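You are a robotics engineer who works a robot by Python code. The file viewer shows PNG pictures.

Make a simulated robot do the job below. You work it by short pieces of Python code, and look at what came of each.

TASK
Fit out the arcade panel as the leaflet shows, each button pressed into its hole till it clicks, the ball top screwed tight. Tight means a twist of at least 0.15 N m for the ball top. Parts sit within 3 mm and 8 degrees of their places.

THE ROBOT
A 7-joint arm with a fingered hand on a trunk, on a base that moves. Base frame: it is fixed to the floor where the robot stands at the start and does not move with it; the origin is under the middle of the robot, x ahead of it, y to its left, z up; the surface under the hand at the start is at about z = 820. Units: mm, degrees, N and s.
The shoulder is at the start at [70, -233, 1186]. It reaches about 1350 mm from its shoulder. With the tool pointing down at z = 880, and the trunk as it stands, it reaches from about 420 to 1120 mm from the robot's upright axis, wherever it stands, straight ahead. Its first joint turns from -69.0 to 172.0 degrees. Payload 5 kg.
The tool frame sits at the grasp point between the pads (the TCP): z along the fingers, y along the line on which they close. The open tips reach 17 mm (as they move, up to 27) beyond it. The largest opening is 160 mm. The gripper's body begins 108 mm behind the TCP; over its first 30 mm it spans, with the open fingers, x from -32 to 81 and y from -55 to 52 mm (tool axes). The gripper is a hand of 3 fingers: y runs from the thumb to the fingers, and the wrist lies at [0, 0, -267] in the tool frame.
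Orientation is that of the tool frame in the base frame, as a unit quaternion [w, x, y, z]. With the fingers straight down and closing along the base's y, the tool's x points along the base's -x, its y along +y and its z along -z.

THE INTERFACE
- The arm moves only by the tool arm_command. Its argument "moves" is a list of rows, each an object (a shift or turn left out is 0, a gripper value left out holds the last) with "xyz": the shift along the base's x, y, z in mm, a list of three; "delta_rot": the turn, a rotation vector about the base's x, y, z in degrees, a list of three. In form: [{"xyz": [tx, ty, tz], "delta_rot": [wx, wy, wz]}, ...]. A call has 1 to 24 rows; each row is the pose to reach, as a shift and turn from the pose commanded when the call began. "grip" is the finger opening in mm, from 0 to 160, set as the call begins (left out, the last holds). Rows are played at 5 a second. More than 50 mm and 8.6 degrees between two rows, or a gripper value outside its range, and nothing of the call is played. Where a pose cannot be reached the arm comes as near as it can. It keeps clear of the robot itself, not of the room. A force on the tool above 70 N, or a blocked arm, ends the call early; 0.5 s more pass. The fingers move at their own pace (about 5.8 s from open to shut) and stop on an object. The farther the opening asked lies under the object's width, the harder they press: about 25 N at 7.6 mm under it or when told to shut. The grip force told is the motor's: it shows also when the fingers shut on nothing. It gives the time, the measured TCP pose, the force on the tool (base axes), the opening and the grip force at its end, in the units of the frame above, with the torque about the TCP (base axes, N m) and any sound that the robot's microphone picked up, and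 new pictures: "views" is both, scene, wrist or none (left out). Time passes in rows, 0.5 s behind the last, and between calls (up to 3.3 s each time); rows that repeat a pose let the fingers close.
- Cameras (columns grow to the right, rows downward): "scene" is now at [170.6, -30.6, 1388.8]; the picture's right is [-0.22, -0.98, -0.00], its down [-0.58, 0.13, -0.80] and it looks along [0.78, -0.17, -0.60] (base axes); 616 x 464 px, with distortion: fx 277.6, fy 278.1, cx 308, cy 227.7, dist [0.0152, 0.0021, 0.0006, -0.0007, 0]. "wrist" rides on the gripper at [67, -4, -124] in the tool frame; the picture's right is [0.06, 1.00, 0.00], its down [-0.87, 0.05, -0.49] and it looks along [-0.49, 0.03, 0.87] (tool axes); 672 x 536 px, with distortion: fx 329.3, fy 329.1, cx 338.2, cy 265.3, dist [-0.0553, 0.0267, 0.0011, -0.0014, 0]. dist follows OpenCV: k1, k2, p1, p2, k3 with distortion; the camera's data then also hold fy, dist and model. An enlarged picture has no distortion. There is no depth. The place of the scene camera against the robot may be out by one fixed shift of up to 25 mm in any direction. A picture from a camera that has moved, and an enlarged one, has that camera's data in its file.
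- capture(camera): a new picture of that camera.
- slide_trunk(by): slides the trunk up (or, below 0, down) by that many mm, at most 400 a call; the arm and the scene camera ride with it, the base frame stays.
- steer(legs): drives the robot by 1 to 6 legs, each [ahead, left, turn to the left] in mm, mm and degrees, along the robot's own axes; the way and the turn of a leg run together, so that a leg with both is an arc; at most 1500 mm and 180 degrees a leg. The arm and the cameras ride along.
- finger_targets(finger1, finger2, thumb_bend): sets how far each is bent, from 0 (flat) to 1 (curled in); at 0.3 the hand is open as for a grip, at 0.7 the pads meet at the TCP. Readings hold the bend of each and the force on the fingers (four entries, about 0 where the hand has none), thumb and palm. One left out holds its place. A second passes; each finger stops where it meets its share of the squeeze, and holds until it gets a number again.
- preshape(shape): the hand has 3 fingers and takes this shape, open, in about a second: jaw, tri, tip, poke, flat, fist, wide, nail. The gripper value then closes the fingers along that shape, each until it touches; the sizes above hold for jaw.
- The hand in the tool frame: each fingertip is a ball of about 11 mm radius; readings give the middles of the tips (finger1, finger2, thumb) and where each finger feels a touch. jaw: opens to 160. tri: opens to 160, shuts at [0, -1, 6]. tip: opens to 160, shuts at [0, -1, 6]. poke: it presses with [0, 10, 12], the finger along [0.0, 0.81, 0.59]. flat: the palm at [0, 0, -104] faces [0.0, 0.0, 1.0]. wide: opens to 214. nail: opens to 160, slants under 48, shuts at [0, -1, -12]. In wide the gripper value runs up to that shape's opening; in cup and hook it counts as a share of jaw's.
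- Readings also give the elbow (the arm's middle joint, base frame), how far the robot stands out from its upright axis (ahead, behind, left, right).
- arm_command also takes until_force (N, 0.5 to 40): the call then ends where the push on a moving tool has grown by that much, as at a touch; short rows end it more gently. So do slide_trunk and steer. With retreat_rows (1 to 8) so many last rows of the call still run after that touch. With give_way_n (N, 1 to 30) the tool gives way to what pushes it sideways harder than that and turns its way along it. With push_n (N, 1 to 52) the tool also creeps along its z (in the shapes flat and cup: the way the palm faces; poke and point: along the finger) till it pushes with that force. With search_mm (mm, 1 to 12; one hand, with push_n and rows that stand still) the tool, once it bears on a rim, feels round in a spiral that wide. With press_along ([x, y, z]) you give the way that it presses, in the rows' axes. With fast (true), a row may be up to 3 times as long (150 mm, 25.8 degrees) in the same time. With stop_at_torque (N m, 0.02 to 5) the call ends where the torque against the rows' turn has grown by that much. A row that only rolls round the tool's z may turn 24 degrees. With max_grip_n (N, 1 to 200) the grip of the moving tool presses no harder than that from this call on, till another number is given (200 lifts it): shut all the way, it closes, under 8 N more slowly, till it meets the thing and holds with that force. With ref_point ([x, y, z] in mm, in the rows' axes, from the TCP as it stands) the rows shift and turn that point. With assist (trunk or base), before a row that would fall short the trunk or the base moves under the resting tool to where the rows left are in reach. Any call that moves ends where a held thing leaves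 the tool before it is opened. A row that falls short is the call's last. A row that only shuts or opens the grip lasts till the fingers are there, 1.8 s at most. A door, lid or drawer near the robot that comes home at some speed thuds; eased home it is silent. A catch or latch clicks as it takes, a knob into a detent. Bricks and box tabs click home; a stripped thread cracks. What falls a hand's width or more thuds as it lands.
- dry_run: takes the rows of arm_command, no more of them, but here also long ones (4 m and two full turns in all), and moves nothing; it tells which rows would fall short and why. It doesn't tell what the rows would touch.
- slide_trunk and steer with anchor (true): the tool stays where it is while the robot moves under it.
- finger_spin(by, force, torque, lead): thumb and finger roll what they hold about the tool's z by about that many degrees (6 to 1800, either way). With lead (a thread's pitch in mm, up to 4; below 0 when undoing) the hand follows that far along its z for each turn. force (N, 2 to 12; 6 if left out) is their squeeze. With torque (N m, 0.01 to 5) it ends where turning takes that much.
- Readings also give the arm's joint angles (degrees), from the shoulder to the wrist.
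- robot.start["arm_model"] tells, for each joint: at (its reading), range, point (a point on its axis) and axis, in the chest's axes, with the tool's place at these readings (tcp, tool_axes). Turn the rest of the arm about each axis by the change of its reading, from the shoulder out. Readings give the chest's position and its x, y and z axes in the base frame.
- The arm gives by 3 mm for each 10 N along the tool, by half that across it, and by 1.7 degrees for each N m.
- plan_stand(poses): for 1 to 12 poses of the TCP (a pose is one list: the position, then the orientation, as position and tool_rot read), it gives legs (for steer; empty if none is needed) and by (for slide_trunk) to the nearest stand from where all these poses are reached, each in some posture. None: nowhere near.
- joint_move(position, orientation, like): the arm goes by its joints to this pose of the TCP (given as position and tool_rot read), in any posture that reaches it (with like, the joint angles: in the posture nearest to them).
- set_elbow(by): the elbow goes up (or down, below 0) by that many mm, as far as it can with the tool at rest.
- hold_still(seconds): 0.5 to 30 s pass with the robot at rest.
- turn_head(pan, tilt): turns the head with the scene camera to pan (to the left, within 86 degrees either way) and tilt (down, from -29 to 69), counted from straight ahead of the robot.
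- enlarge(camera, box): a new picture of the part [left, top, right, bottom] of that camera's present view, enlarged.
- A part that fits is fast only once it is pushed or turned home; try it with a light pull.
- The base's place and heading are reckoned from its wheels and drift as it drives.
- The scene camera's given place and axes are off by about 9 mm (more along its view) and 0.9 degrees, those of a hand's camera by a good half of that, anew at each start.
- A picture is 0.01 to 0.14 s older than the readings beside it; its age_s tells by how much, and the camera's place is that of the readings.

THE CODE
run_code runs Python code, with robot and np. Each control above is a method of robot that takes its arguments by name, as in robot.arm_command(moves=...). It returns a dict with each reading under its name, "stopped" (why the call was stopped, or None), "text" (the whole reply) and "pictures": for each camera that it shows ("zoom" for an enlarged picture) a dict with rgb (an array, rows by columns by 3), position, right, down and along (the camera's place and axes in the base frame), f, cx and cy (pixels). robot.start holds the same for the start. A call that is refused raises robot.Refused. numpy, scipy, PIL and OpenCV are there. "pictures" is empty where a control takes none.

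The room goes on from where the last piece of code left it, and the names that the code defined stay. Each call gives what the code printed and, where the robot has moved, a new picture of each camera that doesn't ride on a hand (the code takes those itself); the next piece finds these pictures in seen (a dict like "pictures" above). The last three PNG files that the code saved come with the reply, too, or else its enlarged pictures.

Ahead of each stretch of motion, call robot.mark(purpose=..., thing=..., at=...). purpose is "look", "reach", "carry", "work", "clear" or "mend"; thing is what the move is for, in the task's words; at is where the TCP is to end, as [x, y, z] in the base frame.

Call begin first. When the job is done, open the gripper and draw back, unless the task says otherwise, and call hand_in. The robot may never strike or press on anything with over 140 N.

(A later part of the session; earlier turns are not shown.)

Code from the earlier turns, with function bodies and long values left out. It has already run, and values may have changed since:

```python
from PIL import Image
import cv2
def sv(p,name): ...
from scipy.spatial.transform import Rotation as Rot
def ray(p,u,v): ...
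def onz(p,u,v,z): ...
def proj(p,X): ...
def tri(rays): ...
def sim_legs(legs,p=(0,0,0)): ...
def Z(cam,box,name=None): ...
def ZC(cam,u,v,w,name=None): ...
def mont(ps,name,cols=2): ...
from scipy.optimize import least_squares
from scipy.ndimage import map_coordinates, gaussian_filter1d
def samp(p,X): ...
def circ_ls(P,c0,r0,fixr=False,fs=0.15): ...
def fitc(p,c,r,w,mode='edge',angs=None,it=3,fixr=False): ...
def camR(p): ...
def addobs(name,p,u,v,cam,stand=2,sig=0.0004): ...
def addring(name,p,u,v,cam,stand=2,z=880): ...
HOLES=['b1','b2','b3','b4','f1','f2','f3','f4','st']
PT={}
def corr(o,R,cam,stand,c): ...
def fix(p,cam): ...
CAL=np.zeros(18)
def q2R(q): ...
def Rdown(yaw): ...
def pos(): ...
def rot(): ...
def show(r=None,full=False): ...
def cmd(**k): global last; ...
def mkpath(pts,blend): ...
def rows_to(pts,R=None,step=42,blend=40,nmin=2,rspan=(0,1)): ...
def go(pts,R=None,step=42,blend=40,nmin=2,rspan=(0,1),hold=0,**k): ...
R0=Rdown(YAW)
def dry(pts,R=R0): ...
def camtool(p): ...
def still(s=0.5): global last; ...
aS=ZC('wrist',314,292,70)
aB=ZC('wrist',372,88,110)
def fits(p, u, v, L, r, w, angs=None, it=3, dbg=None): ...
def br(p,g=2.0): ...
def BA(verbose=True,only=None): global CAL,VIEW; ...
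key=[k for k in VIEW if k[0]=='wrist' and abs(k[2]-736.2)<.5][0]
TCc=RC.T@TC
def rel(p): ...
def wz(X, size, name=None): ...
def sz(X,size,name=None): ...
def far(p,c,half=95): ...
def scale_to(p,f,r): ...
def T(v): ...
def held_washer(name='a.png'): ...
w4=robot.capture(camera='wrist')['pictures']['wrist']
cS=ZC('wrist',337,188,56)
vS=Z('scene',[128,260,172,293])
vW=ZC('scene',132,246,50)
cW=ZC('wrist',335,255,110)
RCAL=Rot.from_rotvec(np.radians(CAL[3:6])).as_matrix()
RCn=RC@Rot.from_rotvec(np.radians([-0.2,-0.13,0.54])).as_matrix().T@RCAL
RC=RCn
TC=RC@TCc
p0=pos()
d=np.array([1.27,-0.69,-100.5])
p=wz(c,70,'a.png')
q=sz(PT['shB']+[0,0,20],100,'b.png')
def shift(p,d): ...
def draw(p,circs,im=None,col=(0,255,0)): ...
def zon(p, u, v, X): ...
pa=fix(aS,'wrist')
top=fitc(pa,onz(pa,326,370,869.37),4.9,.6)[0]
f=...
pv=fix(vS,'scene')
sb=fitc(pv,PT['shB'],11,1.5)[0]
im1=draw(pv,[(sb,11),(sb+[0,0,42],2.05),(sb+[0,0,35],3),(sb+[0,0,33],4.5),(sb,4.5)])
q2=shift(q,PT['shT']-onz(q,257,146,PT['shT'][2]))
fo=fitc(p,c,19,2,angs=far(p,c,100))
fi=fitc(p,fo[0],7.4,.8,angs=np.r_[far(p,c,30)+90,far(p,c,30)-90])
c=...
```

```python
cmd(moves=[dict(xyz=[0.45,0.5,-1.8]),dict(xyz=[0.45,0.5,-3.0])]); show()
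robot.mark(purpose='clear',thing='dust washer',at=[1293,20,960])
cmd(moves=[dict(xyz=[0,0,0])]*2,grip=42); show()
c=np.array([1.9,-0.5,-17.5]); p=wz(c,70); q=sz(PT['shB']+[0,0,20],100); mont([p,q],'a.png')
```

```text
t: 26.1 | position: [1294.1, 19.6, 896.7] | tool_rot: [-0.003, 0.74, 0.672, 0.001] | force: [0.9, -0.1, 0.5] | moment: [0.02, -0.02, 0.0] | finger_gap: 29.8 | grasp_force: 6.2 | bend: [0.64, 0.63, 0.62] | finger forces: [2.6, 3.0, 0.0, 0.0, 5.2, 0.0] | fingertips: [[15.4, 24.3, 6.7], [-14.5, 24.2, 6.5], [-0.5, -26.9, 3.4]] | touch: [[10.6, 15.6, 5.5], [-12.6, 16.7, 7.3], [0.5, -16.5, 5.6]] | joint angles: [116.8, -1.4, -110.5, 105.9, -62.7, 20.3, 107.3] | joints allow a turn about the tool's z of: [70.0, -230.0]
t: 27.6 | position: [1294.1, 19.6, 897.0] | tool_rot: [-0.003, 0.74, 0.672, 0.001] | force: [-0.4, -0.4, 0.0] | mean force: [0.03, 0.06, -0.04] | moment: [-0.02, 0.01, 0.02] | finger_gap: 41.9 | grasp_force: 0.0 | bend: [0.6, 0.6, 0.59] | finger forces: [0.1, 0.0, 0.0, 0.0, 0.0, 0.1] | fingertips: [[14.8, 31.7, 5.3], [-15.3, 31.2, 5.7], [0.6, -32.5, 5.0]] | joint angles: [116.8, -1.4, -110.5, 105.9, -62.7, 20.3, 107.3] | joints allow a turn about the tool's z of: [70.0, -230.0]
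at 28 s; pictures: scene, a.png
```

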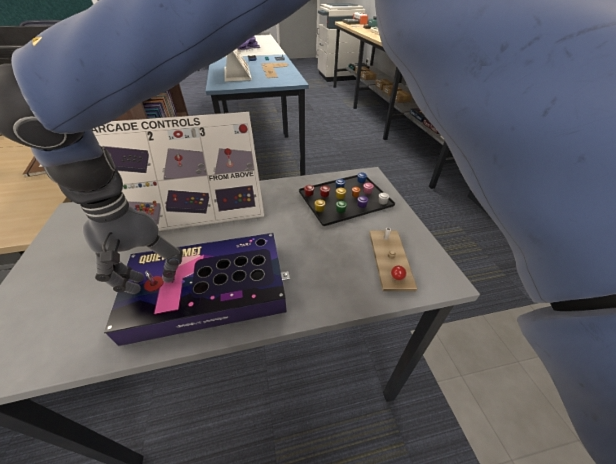

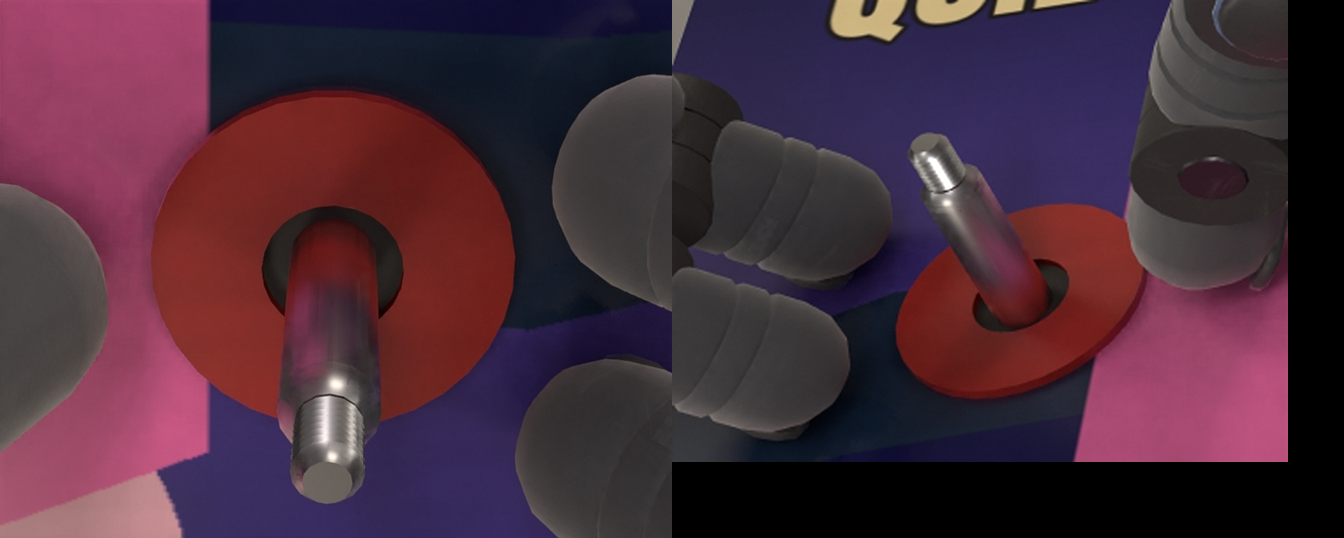

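```python
q2=shift(q,PT['shT']-onz(q,256,145.5,PT['shT'][2]))
for th in (1.5,2,2.5):
    c=PT['shB']+[0,0,th]; f=fitc(q2,c,19,1.2,angs=far(q2,c,85)); print(th,f[0]-PT['shB'],f[1:3])
c=PT['shB']+[0,0,0]; f=fitc(q2,c,19,.8,angs=far(q2,c,85)+180); print('bottom',f[0]-PT['shB'],f[1:3])
c=np.array([1.9,-0.5,-17.5]); f=fitc(p,c,19,1.2,angs=far(p,c,100)); W=scale_to(p,f,19); print(W,onz(p,327,483,W[2]+40),fitc(p,W,7.4,.6,angs=far(p,c,110)+180))
```

```text
1.5 [ 0.58 -1.51  1.5 ] (np.float64(18.990393985525856), 0.04112635559125266)
2 [ 0.37 -1.06  2.  ] (np.float64(18.966496706338088), 0.026168358403449332)
2.5 [ 0.16 -0.61  2.5 ] (np.float64(18.945147464423886), 0.02685915633108138)
bottom [ 0.3  -0.91  0.  ] (np.float64(18.8603473417191), 0.047467478835574894)
[  1.56  -0.67 -17.36] [ 1.64 -0.32 22.64] (array([  1.55,  -0.59, -17.36]), np.float64(7.408386789945385), 0.01974184455891459, 1.0)
at 28 s; pictures: none, as the robot has not moved
```

```python
OFF=np.array([2.2,0.6,-3.6])
p0=pos()
go([p0+[0,0,65]],step=30)
robot.mark(purpose='reach',thing='shaft sleeve',at=[713,6,864])
last=robot.preshape(shape='tip'); show()
S=PT['slv']+OFF
go([[1150,15,985],[S[0]-3,S[1],965],[S[0]-3,S[1],905]],R0,step=42,blend=[60,(150,50)],grip=26,views='wrist'); show()
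sv(last['pictures']['wrist'],'w.png')
p=wz(S-pos()+[0,0,15],90,'a.png')
```

```text
t: 30.4 | position: [1293.8, 20.0, 958.8] | tool_rot: [-0.003, 0.74, 0.672, 0.001] | force: [-0.2, 0.3, -0.3] | moment: [0.0, 0.01, 0.03] | finger_gap: 159.4 | grasp_force: 0.0 | bend: [0.3, 0.31, 0.32] | finger forces: [0.1, 0.1, 0.0, 0.0, 0.0, 0.0] | fingertips: [[15.0, 90.1, 6.9], [-15.2, 88.9, 7.8], [-0.4, -89.9, 6.4]] | joint angles: [120.8, -0.2, -107.6, 105.7, -64.8, 25.1, 106.6]
t: 35.1 | position: [713.1, 6.4, 907.1] | tool_rot: [0.003, 0.74, 0.672, -0.002] | force: [0.2, -0.3, 0.8] | moment: [0.01, -0.02, 0.0] | finger_gap: 27.5 | grasp_force: 0.1 | bend: [0.63, 0.64, 0.63] | finger forces: [0.0, 0.0, 0.1, 0.0, 0.0, 0.1] | fingertips: [[15.3, 23.7, 7.5], [-15.3, 22.8, 6.0], [0.3, -26.0, 4.7]] | joint angles: [128.5, 51.7, -132.2, 117.8, -70.3, 14.7, 60.2] | joints allow a turn about the tool's z of: [110.0, -230.0]
at 35 s; pictures: scene, w.png, a.png
```

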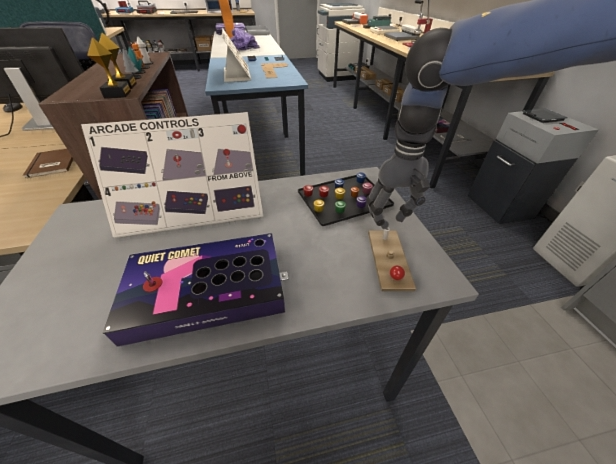

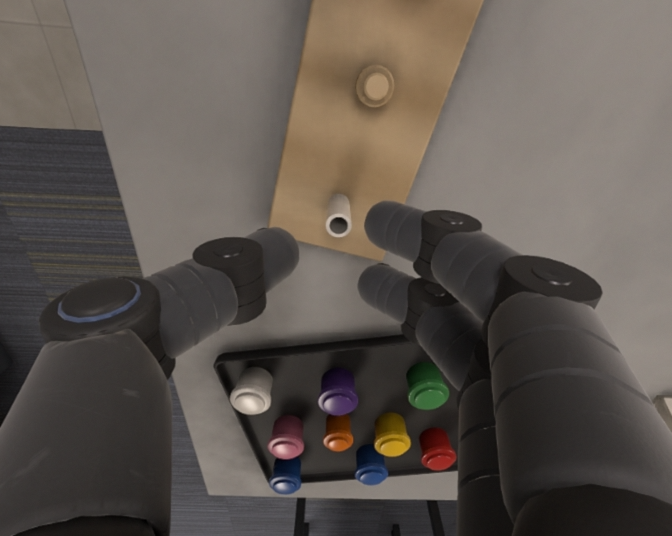

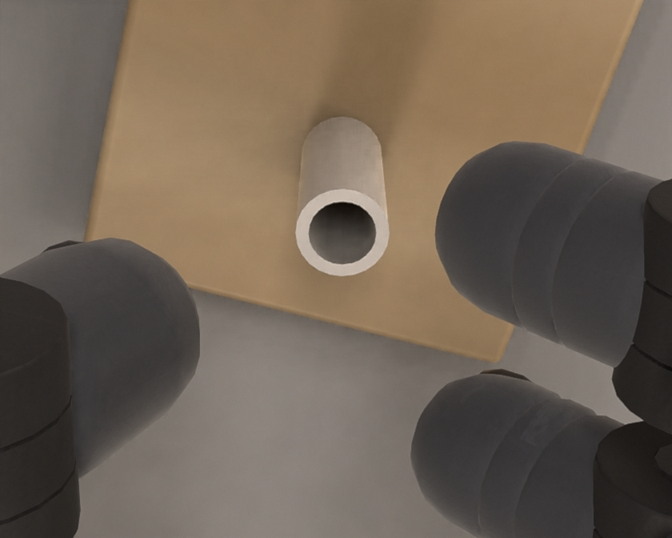

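```python
RSO=fitc(pa,top,6.8,.5)[1]; RSI=fitc(pa,top,4.9,.5)[1]; print(RSO,RSI)
f=fitc(p,onz(p,342,232,-40),6.8,0.8); Sx=scale_to(p,f,RSO); print(f,Sx,T(Sx),pos()+Sx)
d=Sx-R0.apply([0,4.6,-3.0])
p0=pos(); go([p0+d*[1,1,.4],p0+d],R0,step=16,blend=10,grip=18); show()
c=rot().apply([0,4.6,-3]); p=wz(c,60); f=fitc(p,c,6.8,1.5,it=4); print(f,T(scale_to(p,f,RSO)))
q=sz(PT['slv']-[0,0,10],90); mont([p,q],'a.png')
```

```text
6.813262984022727 4.910514788149124
(array([  3.93,  -0.43, -40.  ]), np.float64(6.792980760464498), 0.019912981287650844, 1.0) [  3.93  -0.64 -40.48] [ 0.03  3.9  40.49] [717.03   5.76 866.62]
t: 36.6 | position: [713.0, 5.8, 864.3] | tool_rot: [-0.002, 0.74, 0.672, 0.002] | force: [-0.2, 0.4, -0.5] | moment: [0.01, 0.03, 0.02] | finger_gap: 17.3 | grasp_force: 0.0 | bend: [0.65, 0.66, 0.65] | finger forces: [0.0, 0.0, 0.0, 0.0, 0.1, 0.0] | fingertips: [[15.1, 20.3, 6.6], [-14.5, 19.1, 6.3], [-0.1, -21.5, 4.4]] | joint angles: [122.4, 52.6, -129.4, 117.0, -70.5, 11.3, 59.7] | joints allow a turn about the tool's z of: [110.0, -230.0]
(array([ 4.65, -0.44,  3.  ]), np.float64(5.794010429689264), 0.19998634918413227, 1.0) [-11.81   5.61  17.8 ]
at 37 s; pictures: scene, a.png
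```

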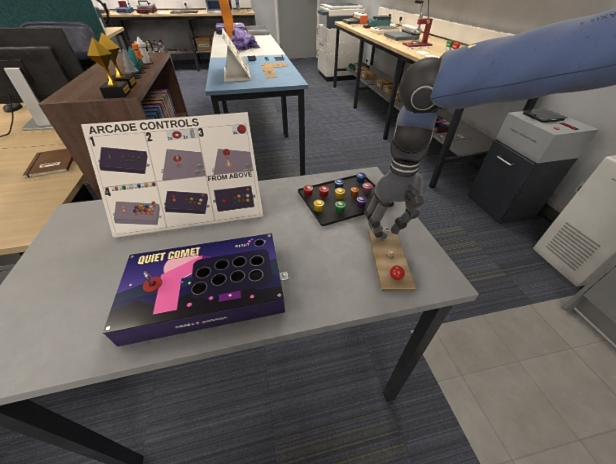

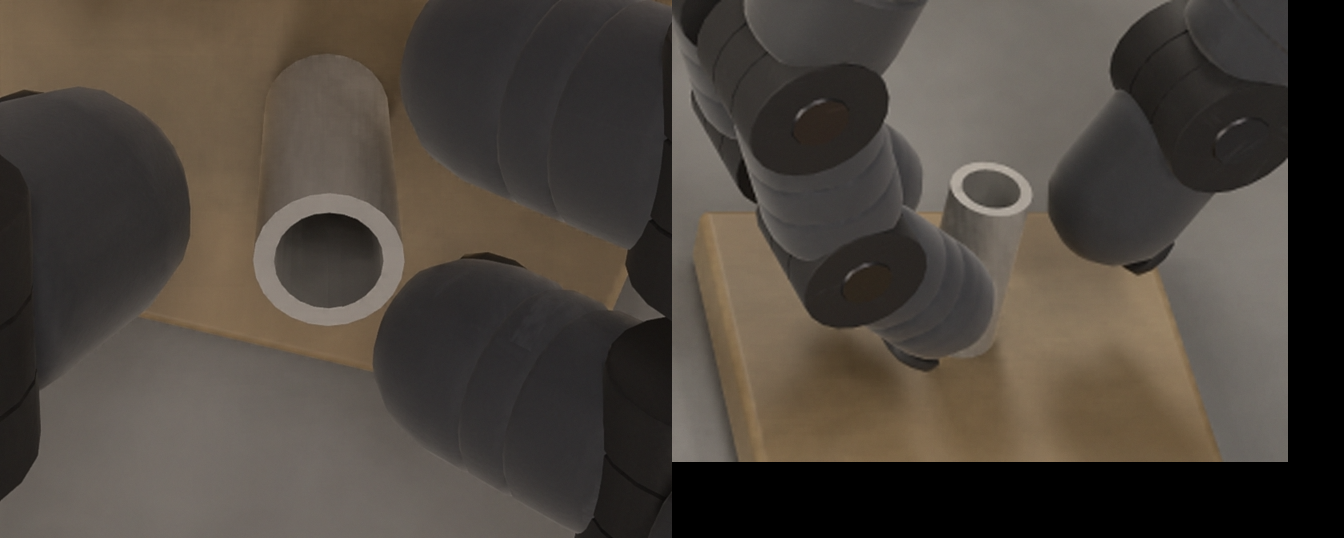

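```python
f=fitc(p,onz(p,329,259,2),6.8,.7); Sx=scale_to(p,f,RSO); print(f,T(Sx))
e=T(Sx)-[0,4.6,0]; e[2]=0; d=rot().apply(e); print(d)
cmd(moves=[dict(xyz=list(map(float,d)))]*5,grip=2.0,max_grip_n=4); show()
c=rot().apply([0,4.6,3]); p=wz(c,60)
q=sz(PT['slv']-[0,0,10],90); mont([p,q],'a.png')
```

```text
(array([ 3.97, -0.15,  2.  ]), np.float64(6.80108013664188), 0.01964501810304986, 1.0) [ 0.13  3.97 -1.79]
[-0.61  0.19  0.  ]
t: 38.1 | position: [712.7, 6.9, 863.6] | tool_rot: [-0.001, 0.74, 0.672, 0.002] | force: [-0.4, 0.6, 0.7] | mean force: [-0.7, 0.02, 0.7] | moment: [0.0, 0.03, 0.0] | finger_gap: 0.0 | grasp_force: 3.3 | bend: [0.71, 0.7, 0.7] | finger forces: [1.5, 3.7, 0.0, 0.0, 4.4, 0.1] | fingertips: [[15.0, 5.9, 6.1], [-14.8, 9.8, 6.6], [-0.1, -10.3, 5.1]] | touch: [[6.6, 7.1, 5.9], [-7.1, 8.2, 7.0], [-0.7, -1.2, 5.7]] | joint angles: [122.5, 52.8, -129.4, 117.1, -70.4, 11.1, 59.6] | joints allow a turn about the tool's z of: [110.0, -230.0]
at 38 s; pictures: scene, a.png
```

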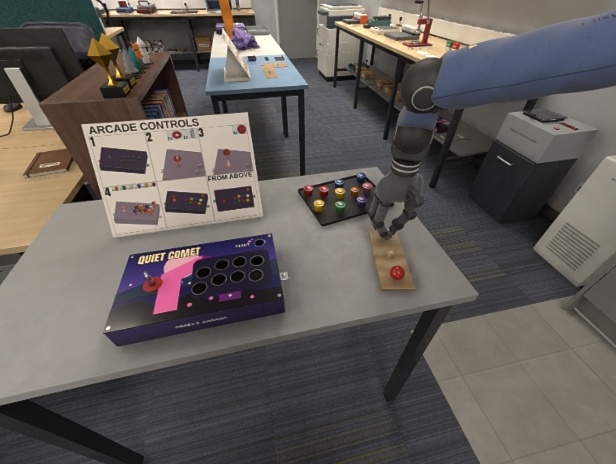

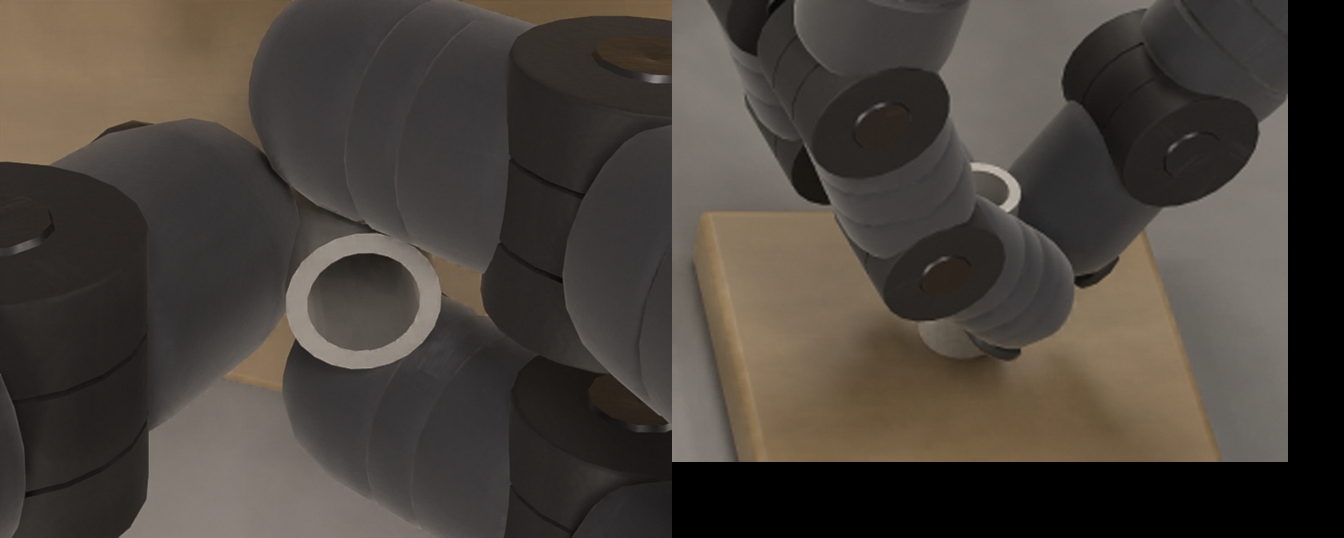

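```python
robot.mark(purpose='carry',thing='shaft sleeve',at=[1288,21,910])
go([pos()+[0,0,60]],step=20); show()
c=rot().apply([0,6.6,3]); p=wz(c,40)
qA=sz(pos()-OFF+[6,0,-15],80); RA=rot(); mont([br(p,1.5),br(qA,1.5)],'a.png')
```

```text
t: 39.7 | position: [712.9, 6.1, 924.1] | tool_rot: [-0.003, 0.74, 0.672, 0.0] | force: [0.2, -1.1, -1.1] | moment: [-0.01, -0.02, 0.01] | finger_gap: 0.0 | grasp_force: 2.9 | bend: [0.71, 0.7, 0.7] | finger forces: [1.8, 3.7, 0.0, 0.1, 3.8, 0.1] | fingertips: [[15.0, 5.9, 6.1], [-14.8, 9.8, 6.6], [-0.1, -10.3, 5.1]] | touch: [[6.8, 4.9, 6.1], [-6.9, 7.1, 7.0], [-1.3, -0.1, 6.2]] | joint angles: [127.1, 52.6, -127.7, 117.1, -74.5, 15.8, 59.4] | joints allow a turn about the tool's z of: [110.0, -230.0]
at 40 s; pictures: scene, a.png
```

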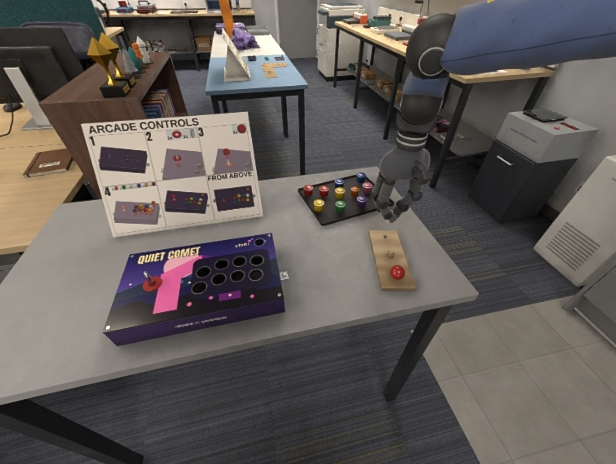

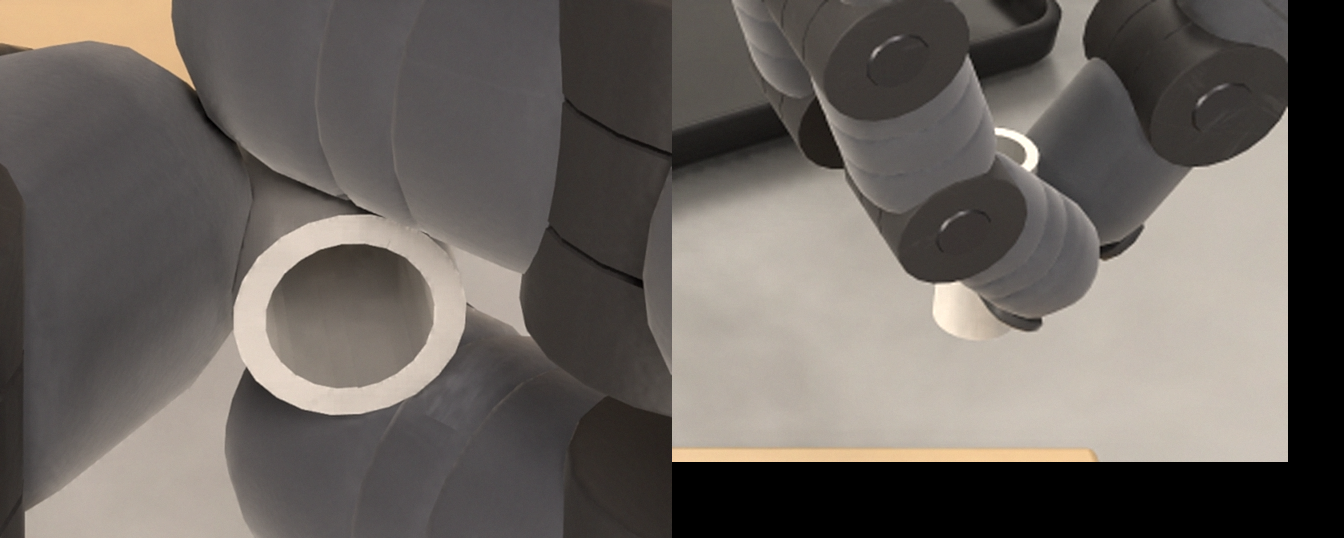

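```python
def frame(t):
    n=np.array([t[0],t[1],1.]); n/=np.linalg.norm(n); e1=np.cross([0,1,0],n); e1/=np.linalg.norm(e1); return e1,np.cross(n,e1),n
def edges3(p,c,t,r,w,angs,h=0):
    e1,e2,n=frame(t); A=np.radians(np.array(angs)); rs=np.arange(r-w,r+w,0.02)
    X=c+n*h+(np.cos(A)[:,None]*rs)[...,None]*e1+(np.sin(A)[:,None]*rs)[...,None]*e2
    V=samp(p,X); ok=~np.isnan(V).any((1,2)); V=np.nan_to_num(V)
    S=np.linalg.norm(gaussian_filter1d(V,4,axis=1,order=1,mode='nearest'),axis=-1); j=S.argmax(1)
    D=X[np.arange(len(A)),j][ok]-p['position']; return D/np.linalg.norm(D,axis=1,keepdims=True)
def fit3(p,c,circs,w=0.7,t=(0,0),it=4):
    x=np.r_[c,t]; o=np.array(p['position'])
    for k in range(it):
        E=[(edges3(p,x[:3],x[3:],r,w,an,h),r,h) for r,h,an in circs]
        def f(x):
            n=frame(x[3:])[2]; res=[]
            for D,r,h in E:
                cc=x[:3]+n*h; P=o+D*(((cc-o)@n)/(D@n))[:,None]; res.append(np.linalg.norm(P-cc,axis=1)-r)
            return np.concatenate(res)
        s=least_squares(f,x,loss='soft_l1',f_scale=.05,x_scale='jac'); s=least_squares(f,s.x,loss='cauchy',f_scale=.05,x_scale='jac'); x=s.x; w=max(w*.7,.35)
    return x[:3],x[3:],float(np.median(np.abs(s.fun)))
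ALL=np.arange(0,360,3)
print('check, standing:',[np.round(v,4) for v in fit3(pa,top,[(RSO,0,ALL),(RSI,0,ALL)])[1]*57.3])
c,t,e=fit3(p,onz(p,350,315,2.5),[(RSO,0,ALL),(RSI,0,ALL)]); print(c,np.degrees(t),e,T(c),T(frame(t)[2])*57.3)
SLc,SLn=T(c),T(frame(t)[2]); print('bottom',SLc-33.5*SLn)
# scene check: where the bottom is against the top
q2=shift(qA,-(pos()-OFF)); ft=fitc(q2,onz(q2,324,154,c[2]),RSO,.8,angs=far(q2,c,40)-55,fixr=True); fb=fitc(q2,onz(q2,303,312,c[2]-33.5),RSO,.8,angs=far(q2,c,60)+155,fixr=True); print(ft,fb,ft[0]-fb[0])
```

```text
check, standing: [np.float64(0.0831), np.float64(0.1404)]
[ 7.29 -1.27  1.66] [ 4.91 -2.29] 0.011114802850360928 [-0.56  7.37 -1.69] [ -1.57   4.83 -57.07]
bottom [ 0.36  4.55 31.68]
(array([ 6.8 , -0.38,  1.66]), np.float64(6.813262984022727), 0.0595136958555571, 1.0) (array([  4.78,   1.65, -31.84]), np.float64(6.813262984022727), 0.10017647856173939, 1.0) [ 2.01 -2.03 33.5 ]
at 40 s; pictures: none, as the robot has not moved
```

```python
ZP=float(np.mean([PT[n][2] for n in HOLES])); RES=0.2
gx=np.arange(1000,1380,RES); gy=np.arange(-110,160,RES)
def rectify(p,xs,ys,z):
    X,Y=np.meshgrid(xs,ys); D=np.stack([X,Y,np.full_like(X,z)],-1)-p['position']
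    a=D@p['along']; u=p['f']*(D@p['right'])/a+p['cx']; v=p['f']*(D@p['down'])/a+p['cy']
    H,W=p['rgb'].shape[:2]; ok=(u>1)&(u<W-2)&(v>1)&(v<H-2)&(a>0)
    return cv2.remap(p['rgb'],u.astype(np.float32),v.astype(np.float32),cv2.INTER_LINEAR),ok
def repose(p,x):
    q=dict(p); R=Rot.from_rotvec(np.radians(x[3:])).as_matrix()@camR(p); q['position']=np.array(p['position'])+x[:3]; q['right'],q['down'],q['along']=R.T; return q
def pnp(o,D,X,st=3,sr=0.08,sg=0.12,x0=None):
    def f(x):
        v=X-o-x[:3]; d=Rot.from_rotvec(np.radians(x[3:])).apply(D); return np.concatenate([np.cross(v,d).ravel()/sg,x[:3]/st,x[3:]/sr])
    s=least_squares(f,np.zeros(6),loss='soft_l1',x_scale='jac'); s=least_squares(f,s.x,loss='cauchy',f_scale=2,x_scale='jac')
    return s.x,np.linalg.norm(s.fun[:-6].reshape(-1,3),axis=1)*sg
ph=fix(Z('scene',[185,230,285,305]),'scene')
F=np.array([fitc(ph,PT[n],13 if n=='st' else 16,3,'ridge',it=4)[0] for n in HOLES]); D=F-ph['position']; D/=np.linalg.norm(D,axis=1,keepdims=True)
xs_,e=pnp(ph['position'],D,np.array([PT[n] for n in HOLES]),st=.3,sr=.03); print(xs_,e)
acc=np.zeros((len(gy),len(gx),3)); cnt=np.zeros((len(gy),len(gx)))
for l in (100,160,215):
    for t_ in (230,278):
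        pz=repose(fix(Z('scene',[l,t_,l+76,t_+58]),'scene'),xs_); im,ok=rectify(pz,gx,gy,ZP); acc[ok]+=im[ok]; cnt+=ok
ORTHO=(acc/np.maximum(cnt,1)[...,None]).astype(np.uint8)
Image.fromarray(ORTHO[::2,::-2]).save('a.png')
pz=repose(sz(PT['shB'],80),xs_); c=PT['shB']+[0,0,2]; f=fitc(pz,c,19,1.2,angs=far(pz,c,85)); print('washer',f[0]-PT['shB'],f[1:3]); WOFF=f[0]-PT['shB']
```

```text
[-0.02 -0.01 -0.06  0.    0.01  0.  ] [0.05 0.02 0.01 0.02 0.03 0.01 0.03 0.04 0.03]
washer [-0.12 -0.54  2.  ] (np.float64(18.990946842566547), 0.024994242172187597)
at 40 s; pictures: a.png
```

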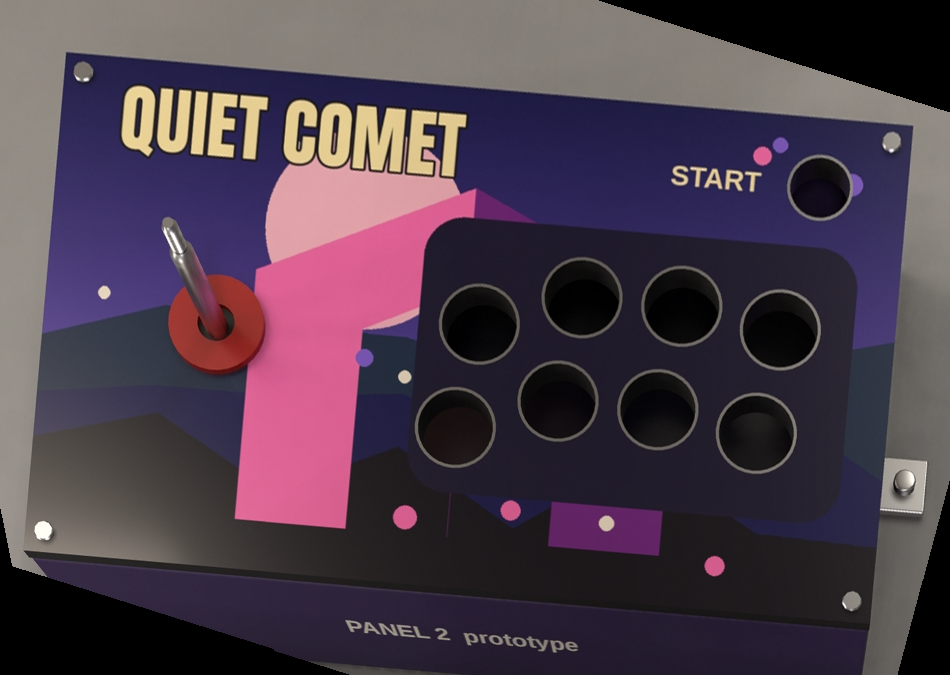

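```python
import time
LM=np.array([(1379.8-0.4*u,-110+0.4*v,ZP) for u,v in [(104,292),(364,357),(404,377),(404,517),(510,510),(606,523),(714,566),(770,151),(235,518),(345,528),(549,545),(659,555),(552,502),(662,511),(476,189),(362,330),(266,258),(140,125),(185,130),(230,135),(300,145),(350,150),(400,153),(445,155),(685,176),(715,179),(745,182)]])
FILLED=set()
def unit(v): v=np.array(v,float); return v/np.linalg.norm(v,axis=-1,keepdims=True)
def locate(cam,near=None,rad=170,verbose=True):
    # returns f(raw picture)->picture posed in the panel map's frame
    full=fix(robot.capture(camera=cam)['pictures'][cam],cam); H,W=full['rgb'].shape[:2]; zs=[]
    def getz(X,m):
        box=X+m*np.array([[1,1,0],[1,-1,0],[-1,1,0],[-1,-1,0]])
        for z in zs:
            uv=proj(z,box)
            if (uv>2).all() and (uv[:,0]<z['rgb'].shape[1]-2).all() and (uv[:,1]<z['rgb'].shape[0]-2).all(): return z
        if unit(X-full['position'])@full['along']<0.55: return None
        uv=proj(full,X+(box-X)*.7)
        if not((uv>2).all() and (uv[:,0]<W-2).all() and (uv[:,1]<H-2).all()): return None
        w=min((100 if cam=='wrist' else 150)*full['f']/((X-full['position'])@full['along']),300)
        z=fix(ZC(cam,*uv.mean(0),w),cam); zs.append(z); return z
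    XS=[];DS=[];NM=[]
    for k,X in enumerate(LM):
        if near is not None and np.linalg.norm((X-near)[:2])>rad: continue
        z=getz(X,11)
        if z is None: continue
        i=int(round((X[0]-gx[0])/RES)); j=int(round((X[1]-gy[0])/RES)); h=32; m=20
        tp=ORTHO[j-h:j+h+1,i-h:i+h+1]; im,ok=rectify(z,gx[i-h-m:i+h+m+1],gy[j-h-m:j+h+m+1],ZP)
        g=lambda a:cv2.GaussianBlur(a.astype(np.float32),(0,0),1.5)
        C=cv2.matchTemplate(g(im),g(tp),cv2.TM_CCOEFF_NORMED); b,a=np.unravel_index(C.argmax(),C.shape)
        if C.max()<0.93 or min(a,b)<1 or max(a,b)>2*m-1: continue
        da=.5*(C[b,a-1]-C[b,a+1])/(C[b,a-1]-2*C[b,a]+C[b,a+1]); db=.5*(C[b-1,a]-C[b+1,a])/(C[b-1,a]-2*C[b,a]+C[b+1,a])
        X0=np.array([gx[i],gy[j],ZP]); XS.append(X0); DS.append(unit(X0+RES*np.array([a+da-m,b+db-m,0])-z['position'])); NM.append(k)
    for n in HOLES:
        if n in FILLED or (near is not None and np.linalg.norm((PT[n]-near)[:2])>rad): continue
        z=getz(PT[n],20)
        if z is None: continue
        r0=12.62 if n=='st' else 15.62; f=fitc(z,PT[n],r0,3.5,'ridge',it=4)
        if f is None or abs(f[1]-r0)>.3 or f[2]>.045 or f[3]<.7: continue
        XS.append(PT[n]); DS.append(unit(f[0]-z['position'])); NM.append(n)
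    if len(XS)<2: print('locate failed',cam,NM); return None
    x,e=pnp(full['position'],np.array(DS),np.array(XS),st=2 if cam=='wrist' else .7,sr=.06)
    if verbose: print('loc',cam,x,'n',len(e),'med %.2f max %.2f'%(np.median(e),e.max()))
    return lambda p:repose(fix(p,cam),x)
def lz(cam,L,X,size):
    p=L(robot.capture(camera=cam)['pictures'][cam]); uv=proj(p,X)[0]
    return L(ZC(cam,uv[0],uv[1],min(600,size*p['f']/((np.array(X)-p['position'])@p['along']))))
def tcp_of(p): return p['position']-camR(p)@TCc
RS=Rot.from_rotvec(np.radians([-2.5,-4.6,0]))*rot()
bot=SLc-33.5*SLn
tgt=PT['shT']+OFF+[0,0,12]-RS.apply(bot); print(tgt)
go([[pos()[0]+60,8,1000],[tgt[0],tgt[1],1000],tgt],RS,step=45,blend=[60,(140,34)],views='wrist'); show()
sv(last['pictures']['wrist'],'w.png')
t0=time.time(); Lw=locate('wrist',PT['shB']); Ls=locate('scene',PT['shB'],220); print(time.time()-t0)
tcp=tcp_of(Lw(last['pictures']['wrist'])); print(tcp,pos()-tcp)
p=lz('wrist',Lw,tcp+rot().apply(SLc),40); q=lz('scene',Ls,PT['shT']+[0,0,20],90); mont([br(p,1.4),br(q,1.3)],'a.png')
```

```text
[1288.08   23.01  963.37]
t: 44.2 | position: [1287.9, 22.5, 961.0] | tool_rot: [0.041, 0.741, 0.67, 0.016] | force: [0.7, 0.1, 0.6] | moment: [-0.02, -0.01, -0.01] | finger_gap: 0.0 | grasp_force: 2.8 | bend: [0.71, 0.7, 0.7] | finger forces: [1.9, 3.6, 0.0, 0.0, 3.4, 0.1] | fingertips: [[15.0, 5.9, 6.1], [-14.8, 9.8, 6.6], [0.4, -10.1, 5.0]] | touch: [[6.0, 5.9, 5.5], [-6.8, 7.3, 5.4], [-0.7, 0.9, 5.3]] | joint angles: [118.6, 4.1, -104.9, 109.7, -64.1, 19.4, 108.0] | joints allow a turn about the tool's z of: [60.0, -290.0]
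loc wrist [0.12 0.8  1.19 0.05 0.01 0.13] n 13 med 0.09 max 0.14
loc scene [ 0.39  0.17  0.11 -0.01  0.04 -0.01] n 29 med 0.09 max 0.20
25.95185947418213
[1284.22   23.3   965.12] [ 3.68 -0.8  -4.12]
at 44 s; pictures: scene, w.png, a.png
```

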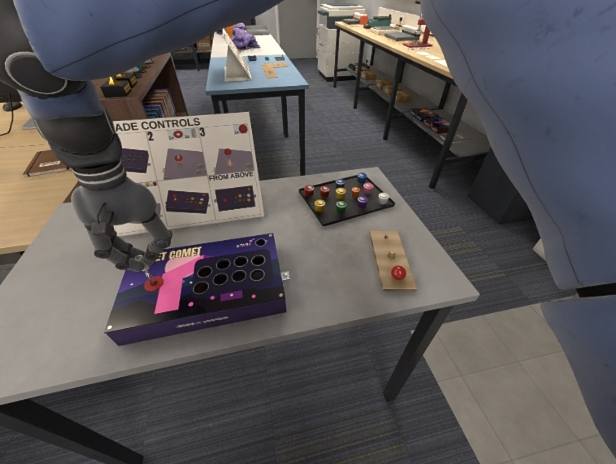

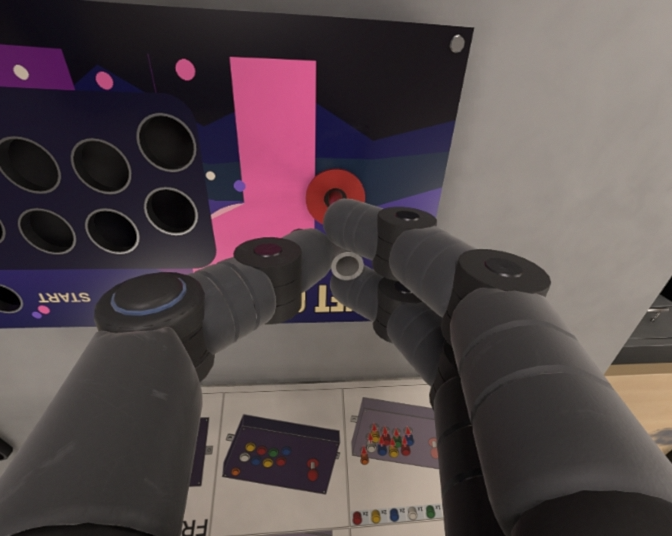

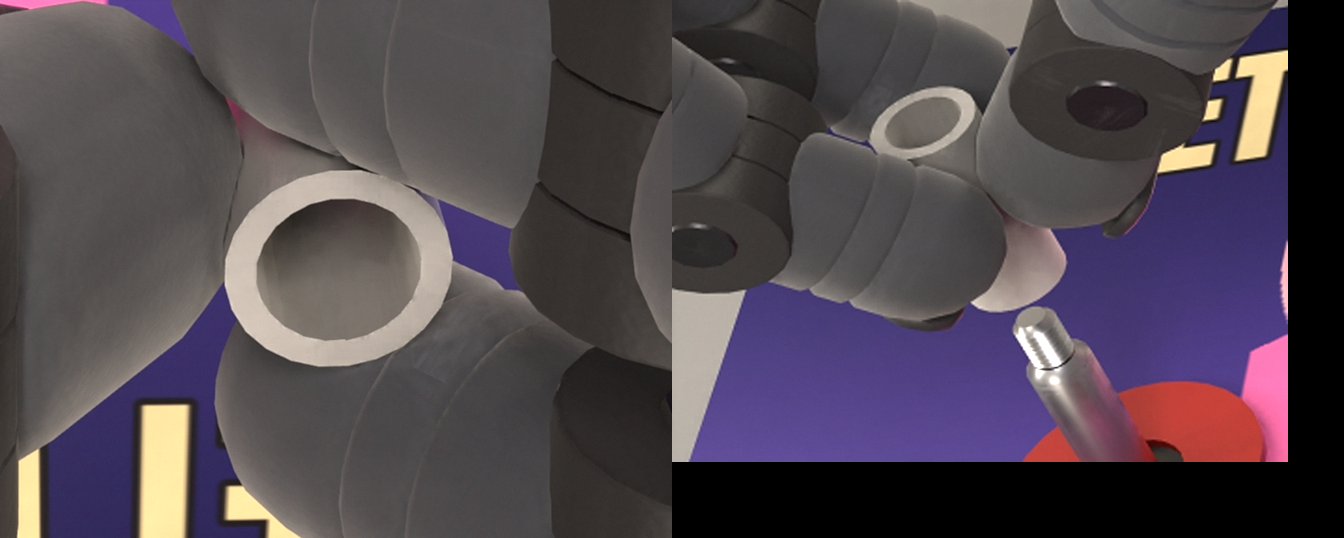

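```python
c,t,e=fit3(p,onz(p,338,268,tcp[2]+1),[(RSO,0,ALL),(RSI,0,ALL)]); print('wrist',c-PT['shT'],np.degrees(t),e)
c2,t2_,e=fit3(q,onz(q,251,124,c[2]),[(RSO,0,ALL),(RSI,0,ALL)]); print('scene',c2-PT['shT'],np.degrees(t2_),e)
X,e=tri([(p['position'],unit(c-p['position'])),(q['position'],unit(c2-q['position']))]); print('tri',X-PT['shT'],e)
cb=onz(q,347,277,X[2]-33.5); fb=fitc(q,cb,RSO,.8,angs=far(q,cb,80)+180,fixr=True); print('bottom',fb[0]-PT['shT'],fb[2],np.degrees((X-fb[0])[:2]/33.5))
```

```text
wrist [-1.39  1.14 44.15] [0.07 0.48] 0.010426776846313324
scene [-1.14  0.12 43.48] [-0.07  0.45] 0.030069789998687035
tri [-1.48  1.13 44.29] [np.float64(0.12031121236443318), np.float64(0.12031121236462664)]
bottom [-1.71  1.22 10.79] 0.02105211398410045 [ 0.38 -0.15]
at 44 s; pictures: none, as the robot has not moved
```

```python
def rows(*ds): return [dict(xyz=[float(a) for a in d]) for d in ds]
cmd(moves=rows([1.0,-.9,-3],[1.5,-1.35,-8],[1.5,-1.35,-13],[1.5,-1.35,-16])); show()
def sleeve_now():
    global p,q
    Lw=locate('wrist',PT['shB'],130)
    tcp=tcp_of(Lw(robot.capture(camera='wrist')['pictures']['wrist'])); c=tcp+rot().apply(SLc)
    p=lz('wrist',Lw,c,40); c,t,e=fit3(p,c,[(RSO,0,ALL),(RSI,0,ALL)]); print('top',c-PT['shB'],np.degrees(t),e)
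    q=sz(PT['shB']+[0,0,30],100); mont([br(p,1.4),br(q,1.3)],'a.png'); return c-PT['shB']
e=sleeve_now()
```

```text
t: 45.3 | position: [1289.1, 21.8, 945.9] | tool_rot: [0.04, 0.741, 0.67, 0.016] | force: [-0.4, -1.2, 0.4] | moment: [0.01, 0.02, 0.01] | finger_gap: 0.0 | grasp_force: 3.0 | bend: [0.71, 0.7, 0.7] | finger forces: [1.8, 3.7, 0.0, 0.0, 3.4, 0.1] | fingertips: [[15.0, 5.9, 6.1], [-14.8, 9.8, 6.6], [0.4, -10.1, 5.0]] | touch: [[4.6, 6.1, 5.6], [-6.9, 7.4, 5.8], [-0.8, 0.2, 6.1]] | joint angles: [117.5, 3.7, -105.4, 109.7, -63.8, 18.1, 108.2] | joints allow a turn about the tool's z of: [70.0, -290.0]
loc wrist [0.42 0.13 0.98 0.02 0.02 0.11] n 9 med 0.06 max 0.13
top [ 0.23  0.62 70.66] [0.07 0.53] 0.010477353903009412
at 45 s; pictures: scene, a.png
```

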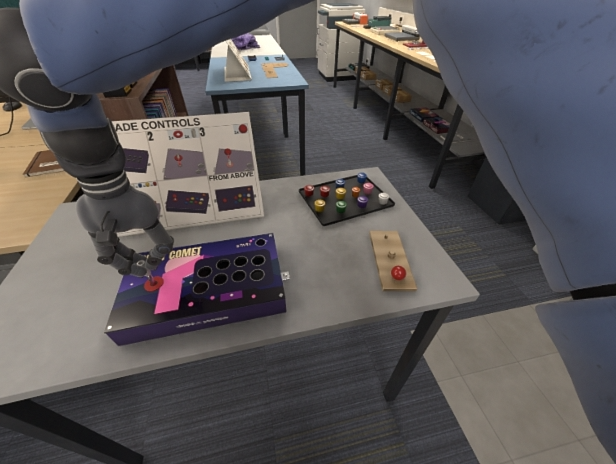

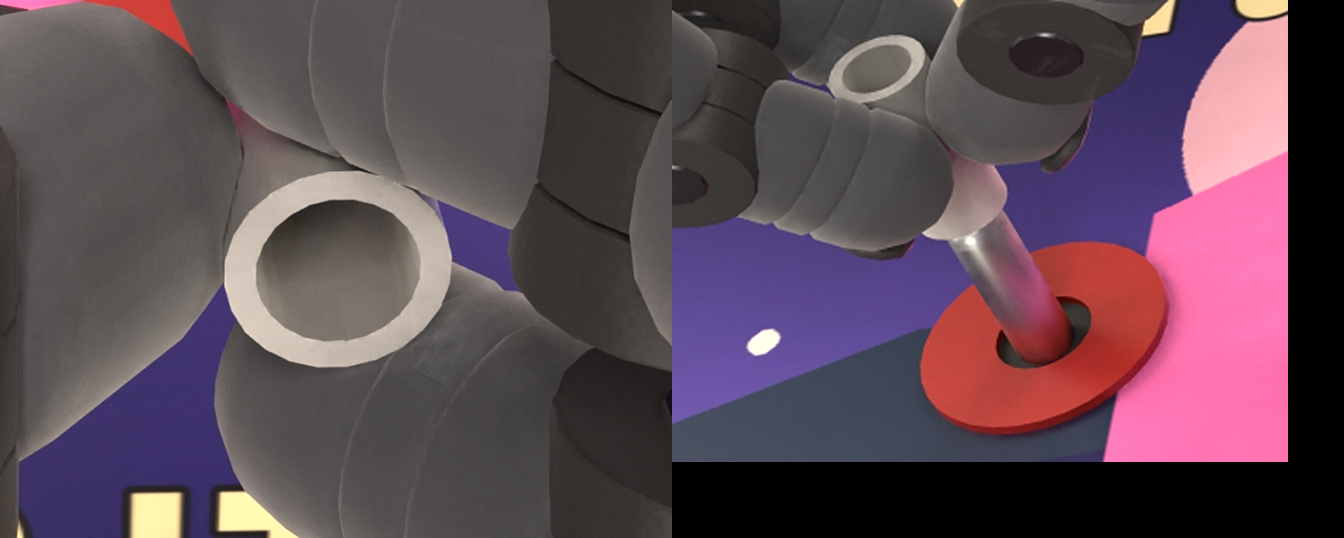

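```python
cmd(moves=rows([-.25,-.8,-1.5],*[[-.25,-.85,-z] for z in (3.5,6,10,15,20,25,29,32,34,35.5,36.5,37.2)]),until_force=2.5); show()
e=sleeve_now()
```

```text
t: 48.2 | position: [1288.7, 21.9, 910.7] | tool_rot: [0.041, 0.741, 0.67, 0.016] | force: [-0.5, -0.1, 0.9] | moment: [0.03, -0.01, -0.01] | finger_gap: 0.0 | grasp_force: 3.3 | bend: [0.71, 0.7, 0.7] | finger forces: [1.8, 3.6, 0.0, 0.1, 3.5, 0.0] | fingertips: [[15.0, 5.9, 6.1], [-14.8, 9.8, 6.6], [0.4, -10.1, 5.0]] | touch: [[5.7, 5.6, 5.9], [-7.0, 7.5, 5.9], [-1.4, -0.2, 5.6]] | joint angles: [115.3, 3.0, -107.4, 109.9, -62.4, 15.2, 108.3] | joints allow a turn about the tool's z of: [70.0, -290.0]
loc wrist [-0.43  1.38  0.11  0.04  0.02  0.04] n 12 med 0.08 max 0.27
top [ 0.06 -0.08 34.39] [0.08 0.65] 0.029351851100706927
at 48 s; pictures: scene, a.png
```

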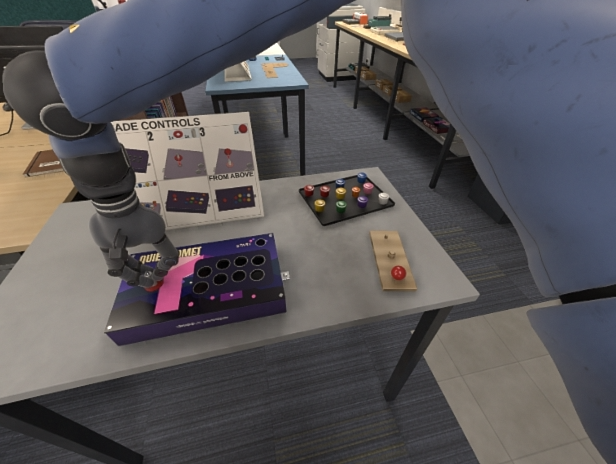

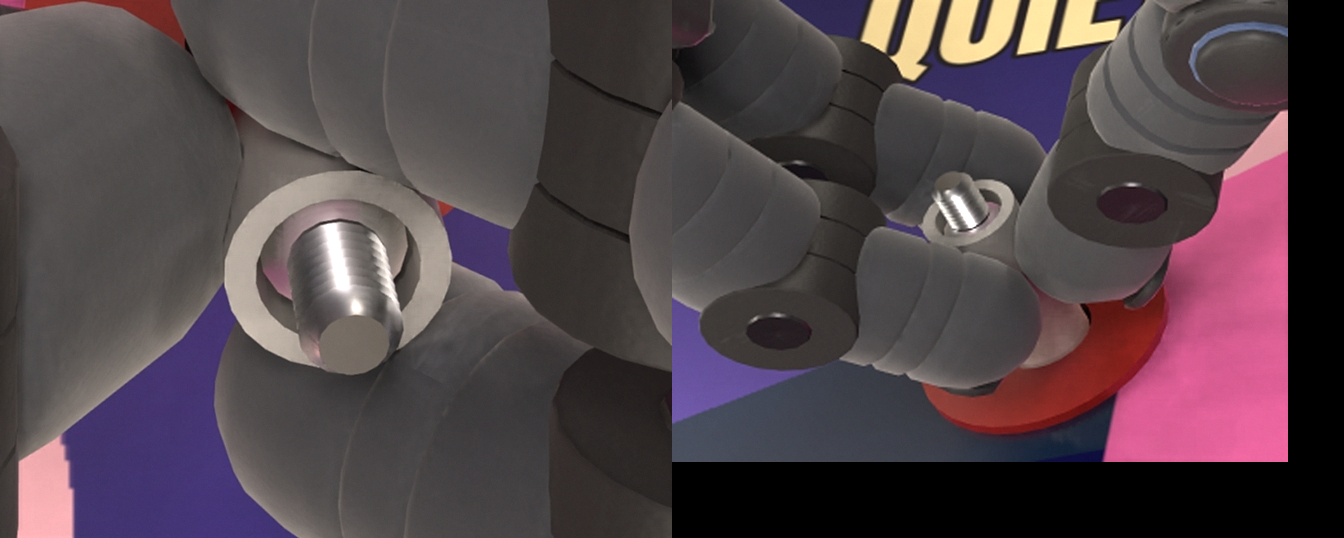

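```python
robot.mark(purpose='clear',thing='shaft sleeve',at=[1289,22,975])
cmd(moves=rows([0,0,-0.6],[0,0,-0.7],[0,0,-0.7],[0,0,-0.7]),grip=46); show()
c=rot().apply(SLc); p=wz(c+[0,0,-12],70); q=sz(PT['shB']+[0,0,20],100); mont([p,q],'a.png')
```

```text
t: 49.8 | position: [1287.7, 22.3, 908.8] | tool_rot: [0.041, 0.741, 0.67, 0.016] | force: [0.5, 0.5, 0.4] | mean force: [0.31, -0.39, 0.34] | moment: [-0.03, -0.02, 0.01] | finger_gap: 45.3 | grasp_force: 0.1 | bend: [0.59, 0.58, 0.59] | finger forces: [0.1, 0.0, 0.0, 0.1, 0.0, 0.0] | fingertips: [[15.1, 33.2, 6.8], [-15.5, 33.5, 7.0], [-0.3, -35.1, 4.8]] | joint angles: [115.3, 3.1, -107.4, 110.0, -62.4, 15.1, 108.4] | joints allow a turn about the tool's z of: [70.0, -290.0]
at 50 s; pictures: scene, a.png
```

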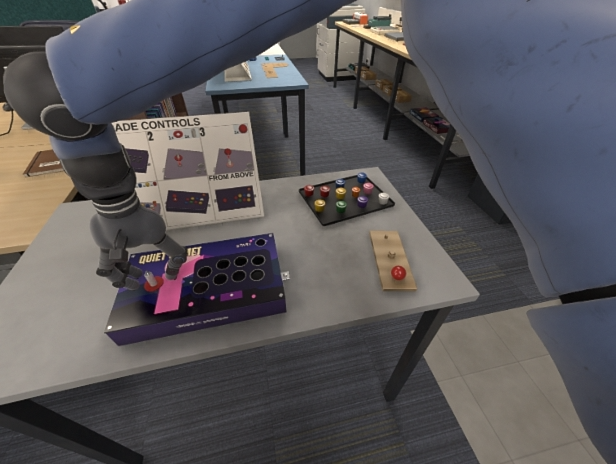

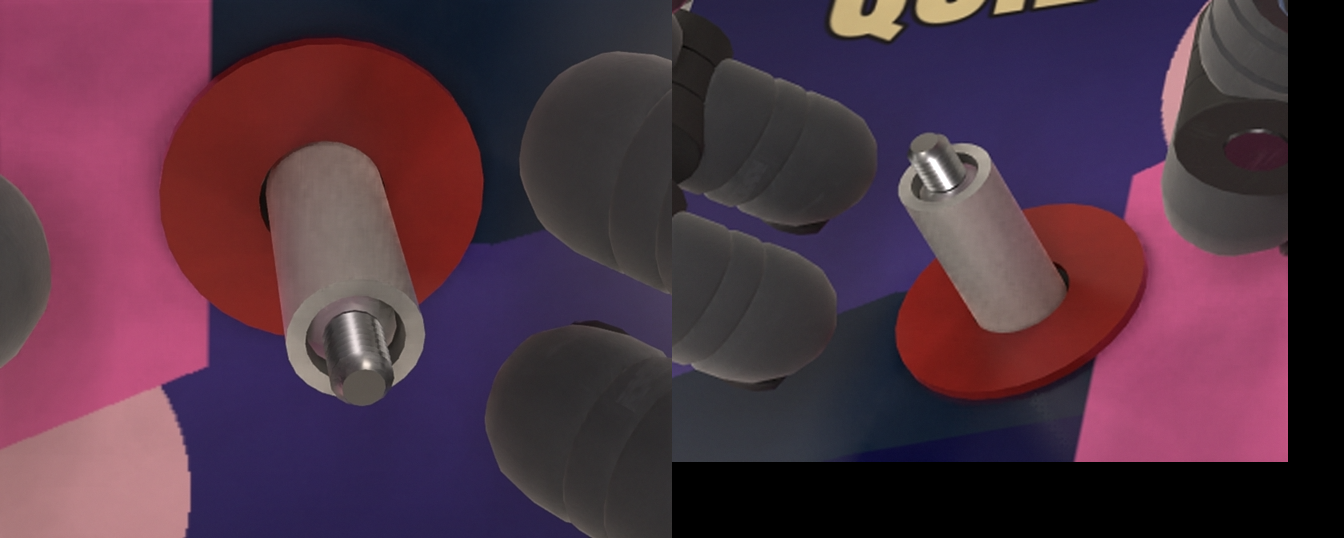

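```python
OFF=np.array([2.5,0.3,-3.5])
B=PT['ball']+OFF; g=B-R0.apply([0,1.5,5.5])
robot.mark(purpose='reach',thing='ball top',at=list(g))
p0=pos()
go([[p0[0],p0[1],985],[g[0],g[1],975],g+[0,0,5]],R0,step=45,blend=[(45,90),(120,65)],rspan=(0.08,0.8),grip=50); show()
def ball_now(c=None):
    global p
    c=rot().apply([0,1.5,7]) if c is None else c
    p=wz(c,80); uv=proj(p,c)[0]
    d,s,e=fits(p,*uv,np.linalg.norm(c-p['position']),17.5,3,it=5); C=p['position']+d*RB/s; print('ball',T(C),e); return C
pb=fix(aB,'wrist'); RB=fits(pb,338,275,203,17.5,2)[1]*np.linalg.norm(PT['ball']-VIEW[key][0]); print(RB)
C=ball_now(rot().apply([0,1.5,10.5])); q=sz(PT['ball'],100); mont([p,q],'a.png')
```

```text
t: 54.3 | position: [757.8, 132.9, 857.0] | tool_rot: [0.002, 0.738, 0.675, 0.001] | force: [0.6, -0.4, -0.2] | moment: [0.0, -0.02, 0.0] | finger_gap: 49.0 | grasp_force: 0.0 | bend: [0.58, 0.58, 0.58] | finger forces: [0.0, 0.1, 0.0, 0.0, 0.0, 0.1] | fingertips: [[13.9, 35.1, 7.4], [-14.8, 35.1, 7.2], [0.0, -36.2, 5.1]] | joint angles: [124.2, 58.0, -128.2, 135.3, -71.9, 6.1, 72.1] | joints allow a turn about the tool's z of: [100.0, -240.0]
17.415306303760406
ball [0.62 0.74 9.88] 0.04312360341647725
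at 54 s; pictures: scene, a.png
```

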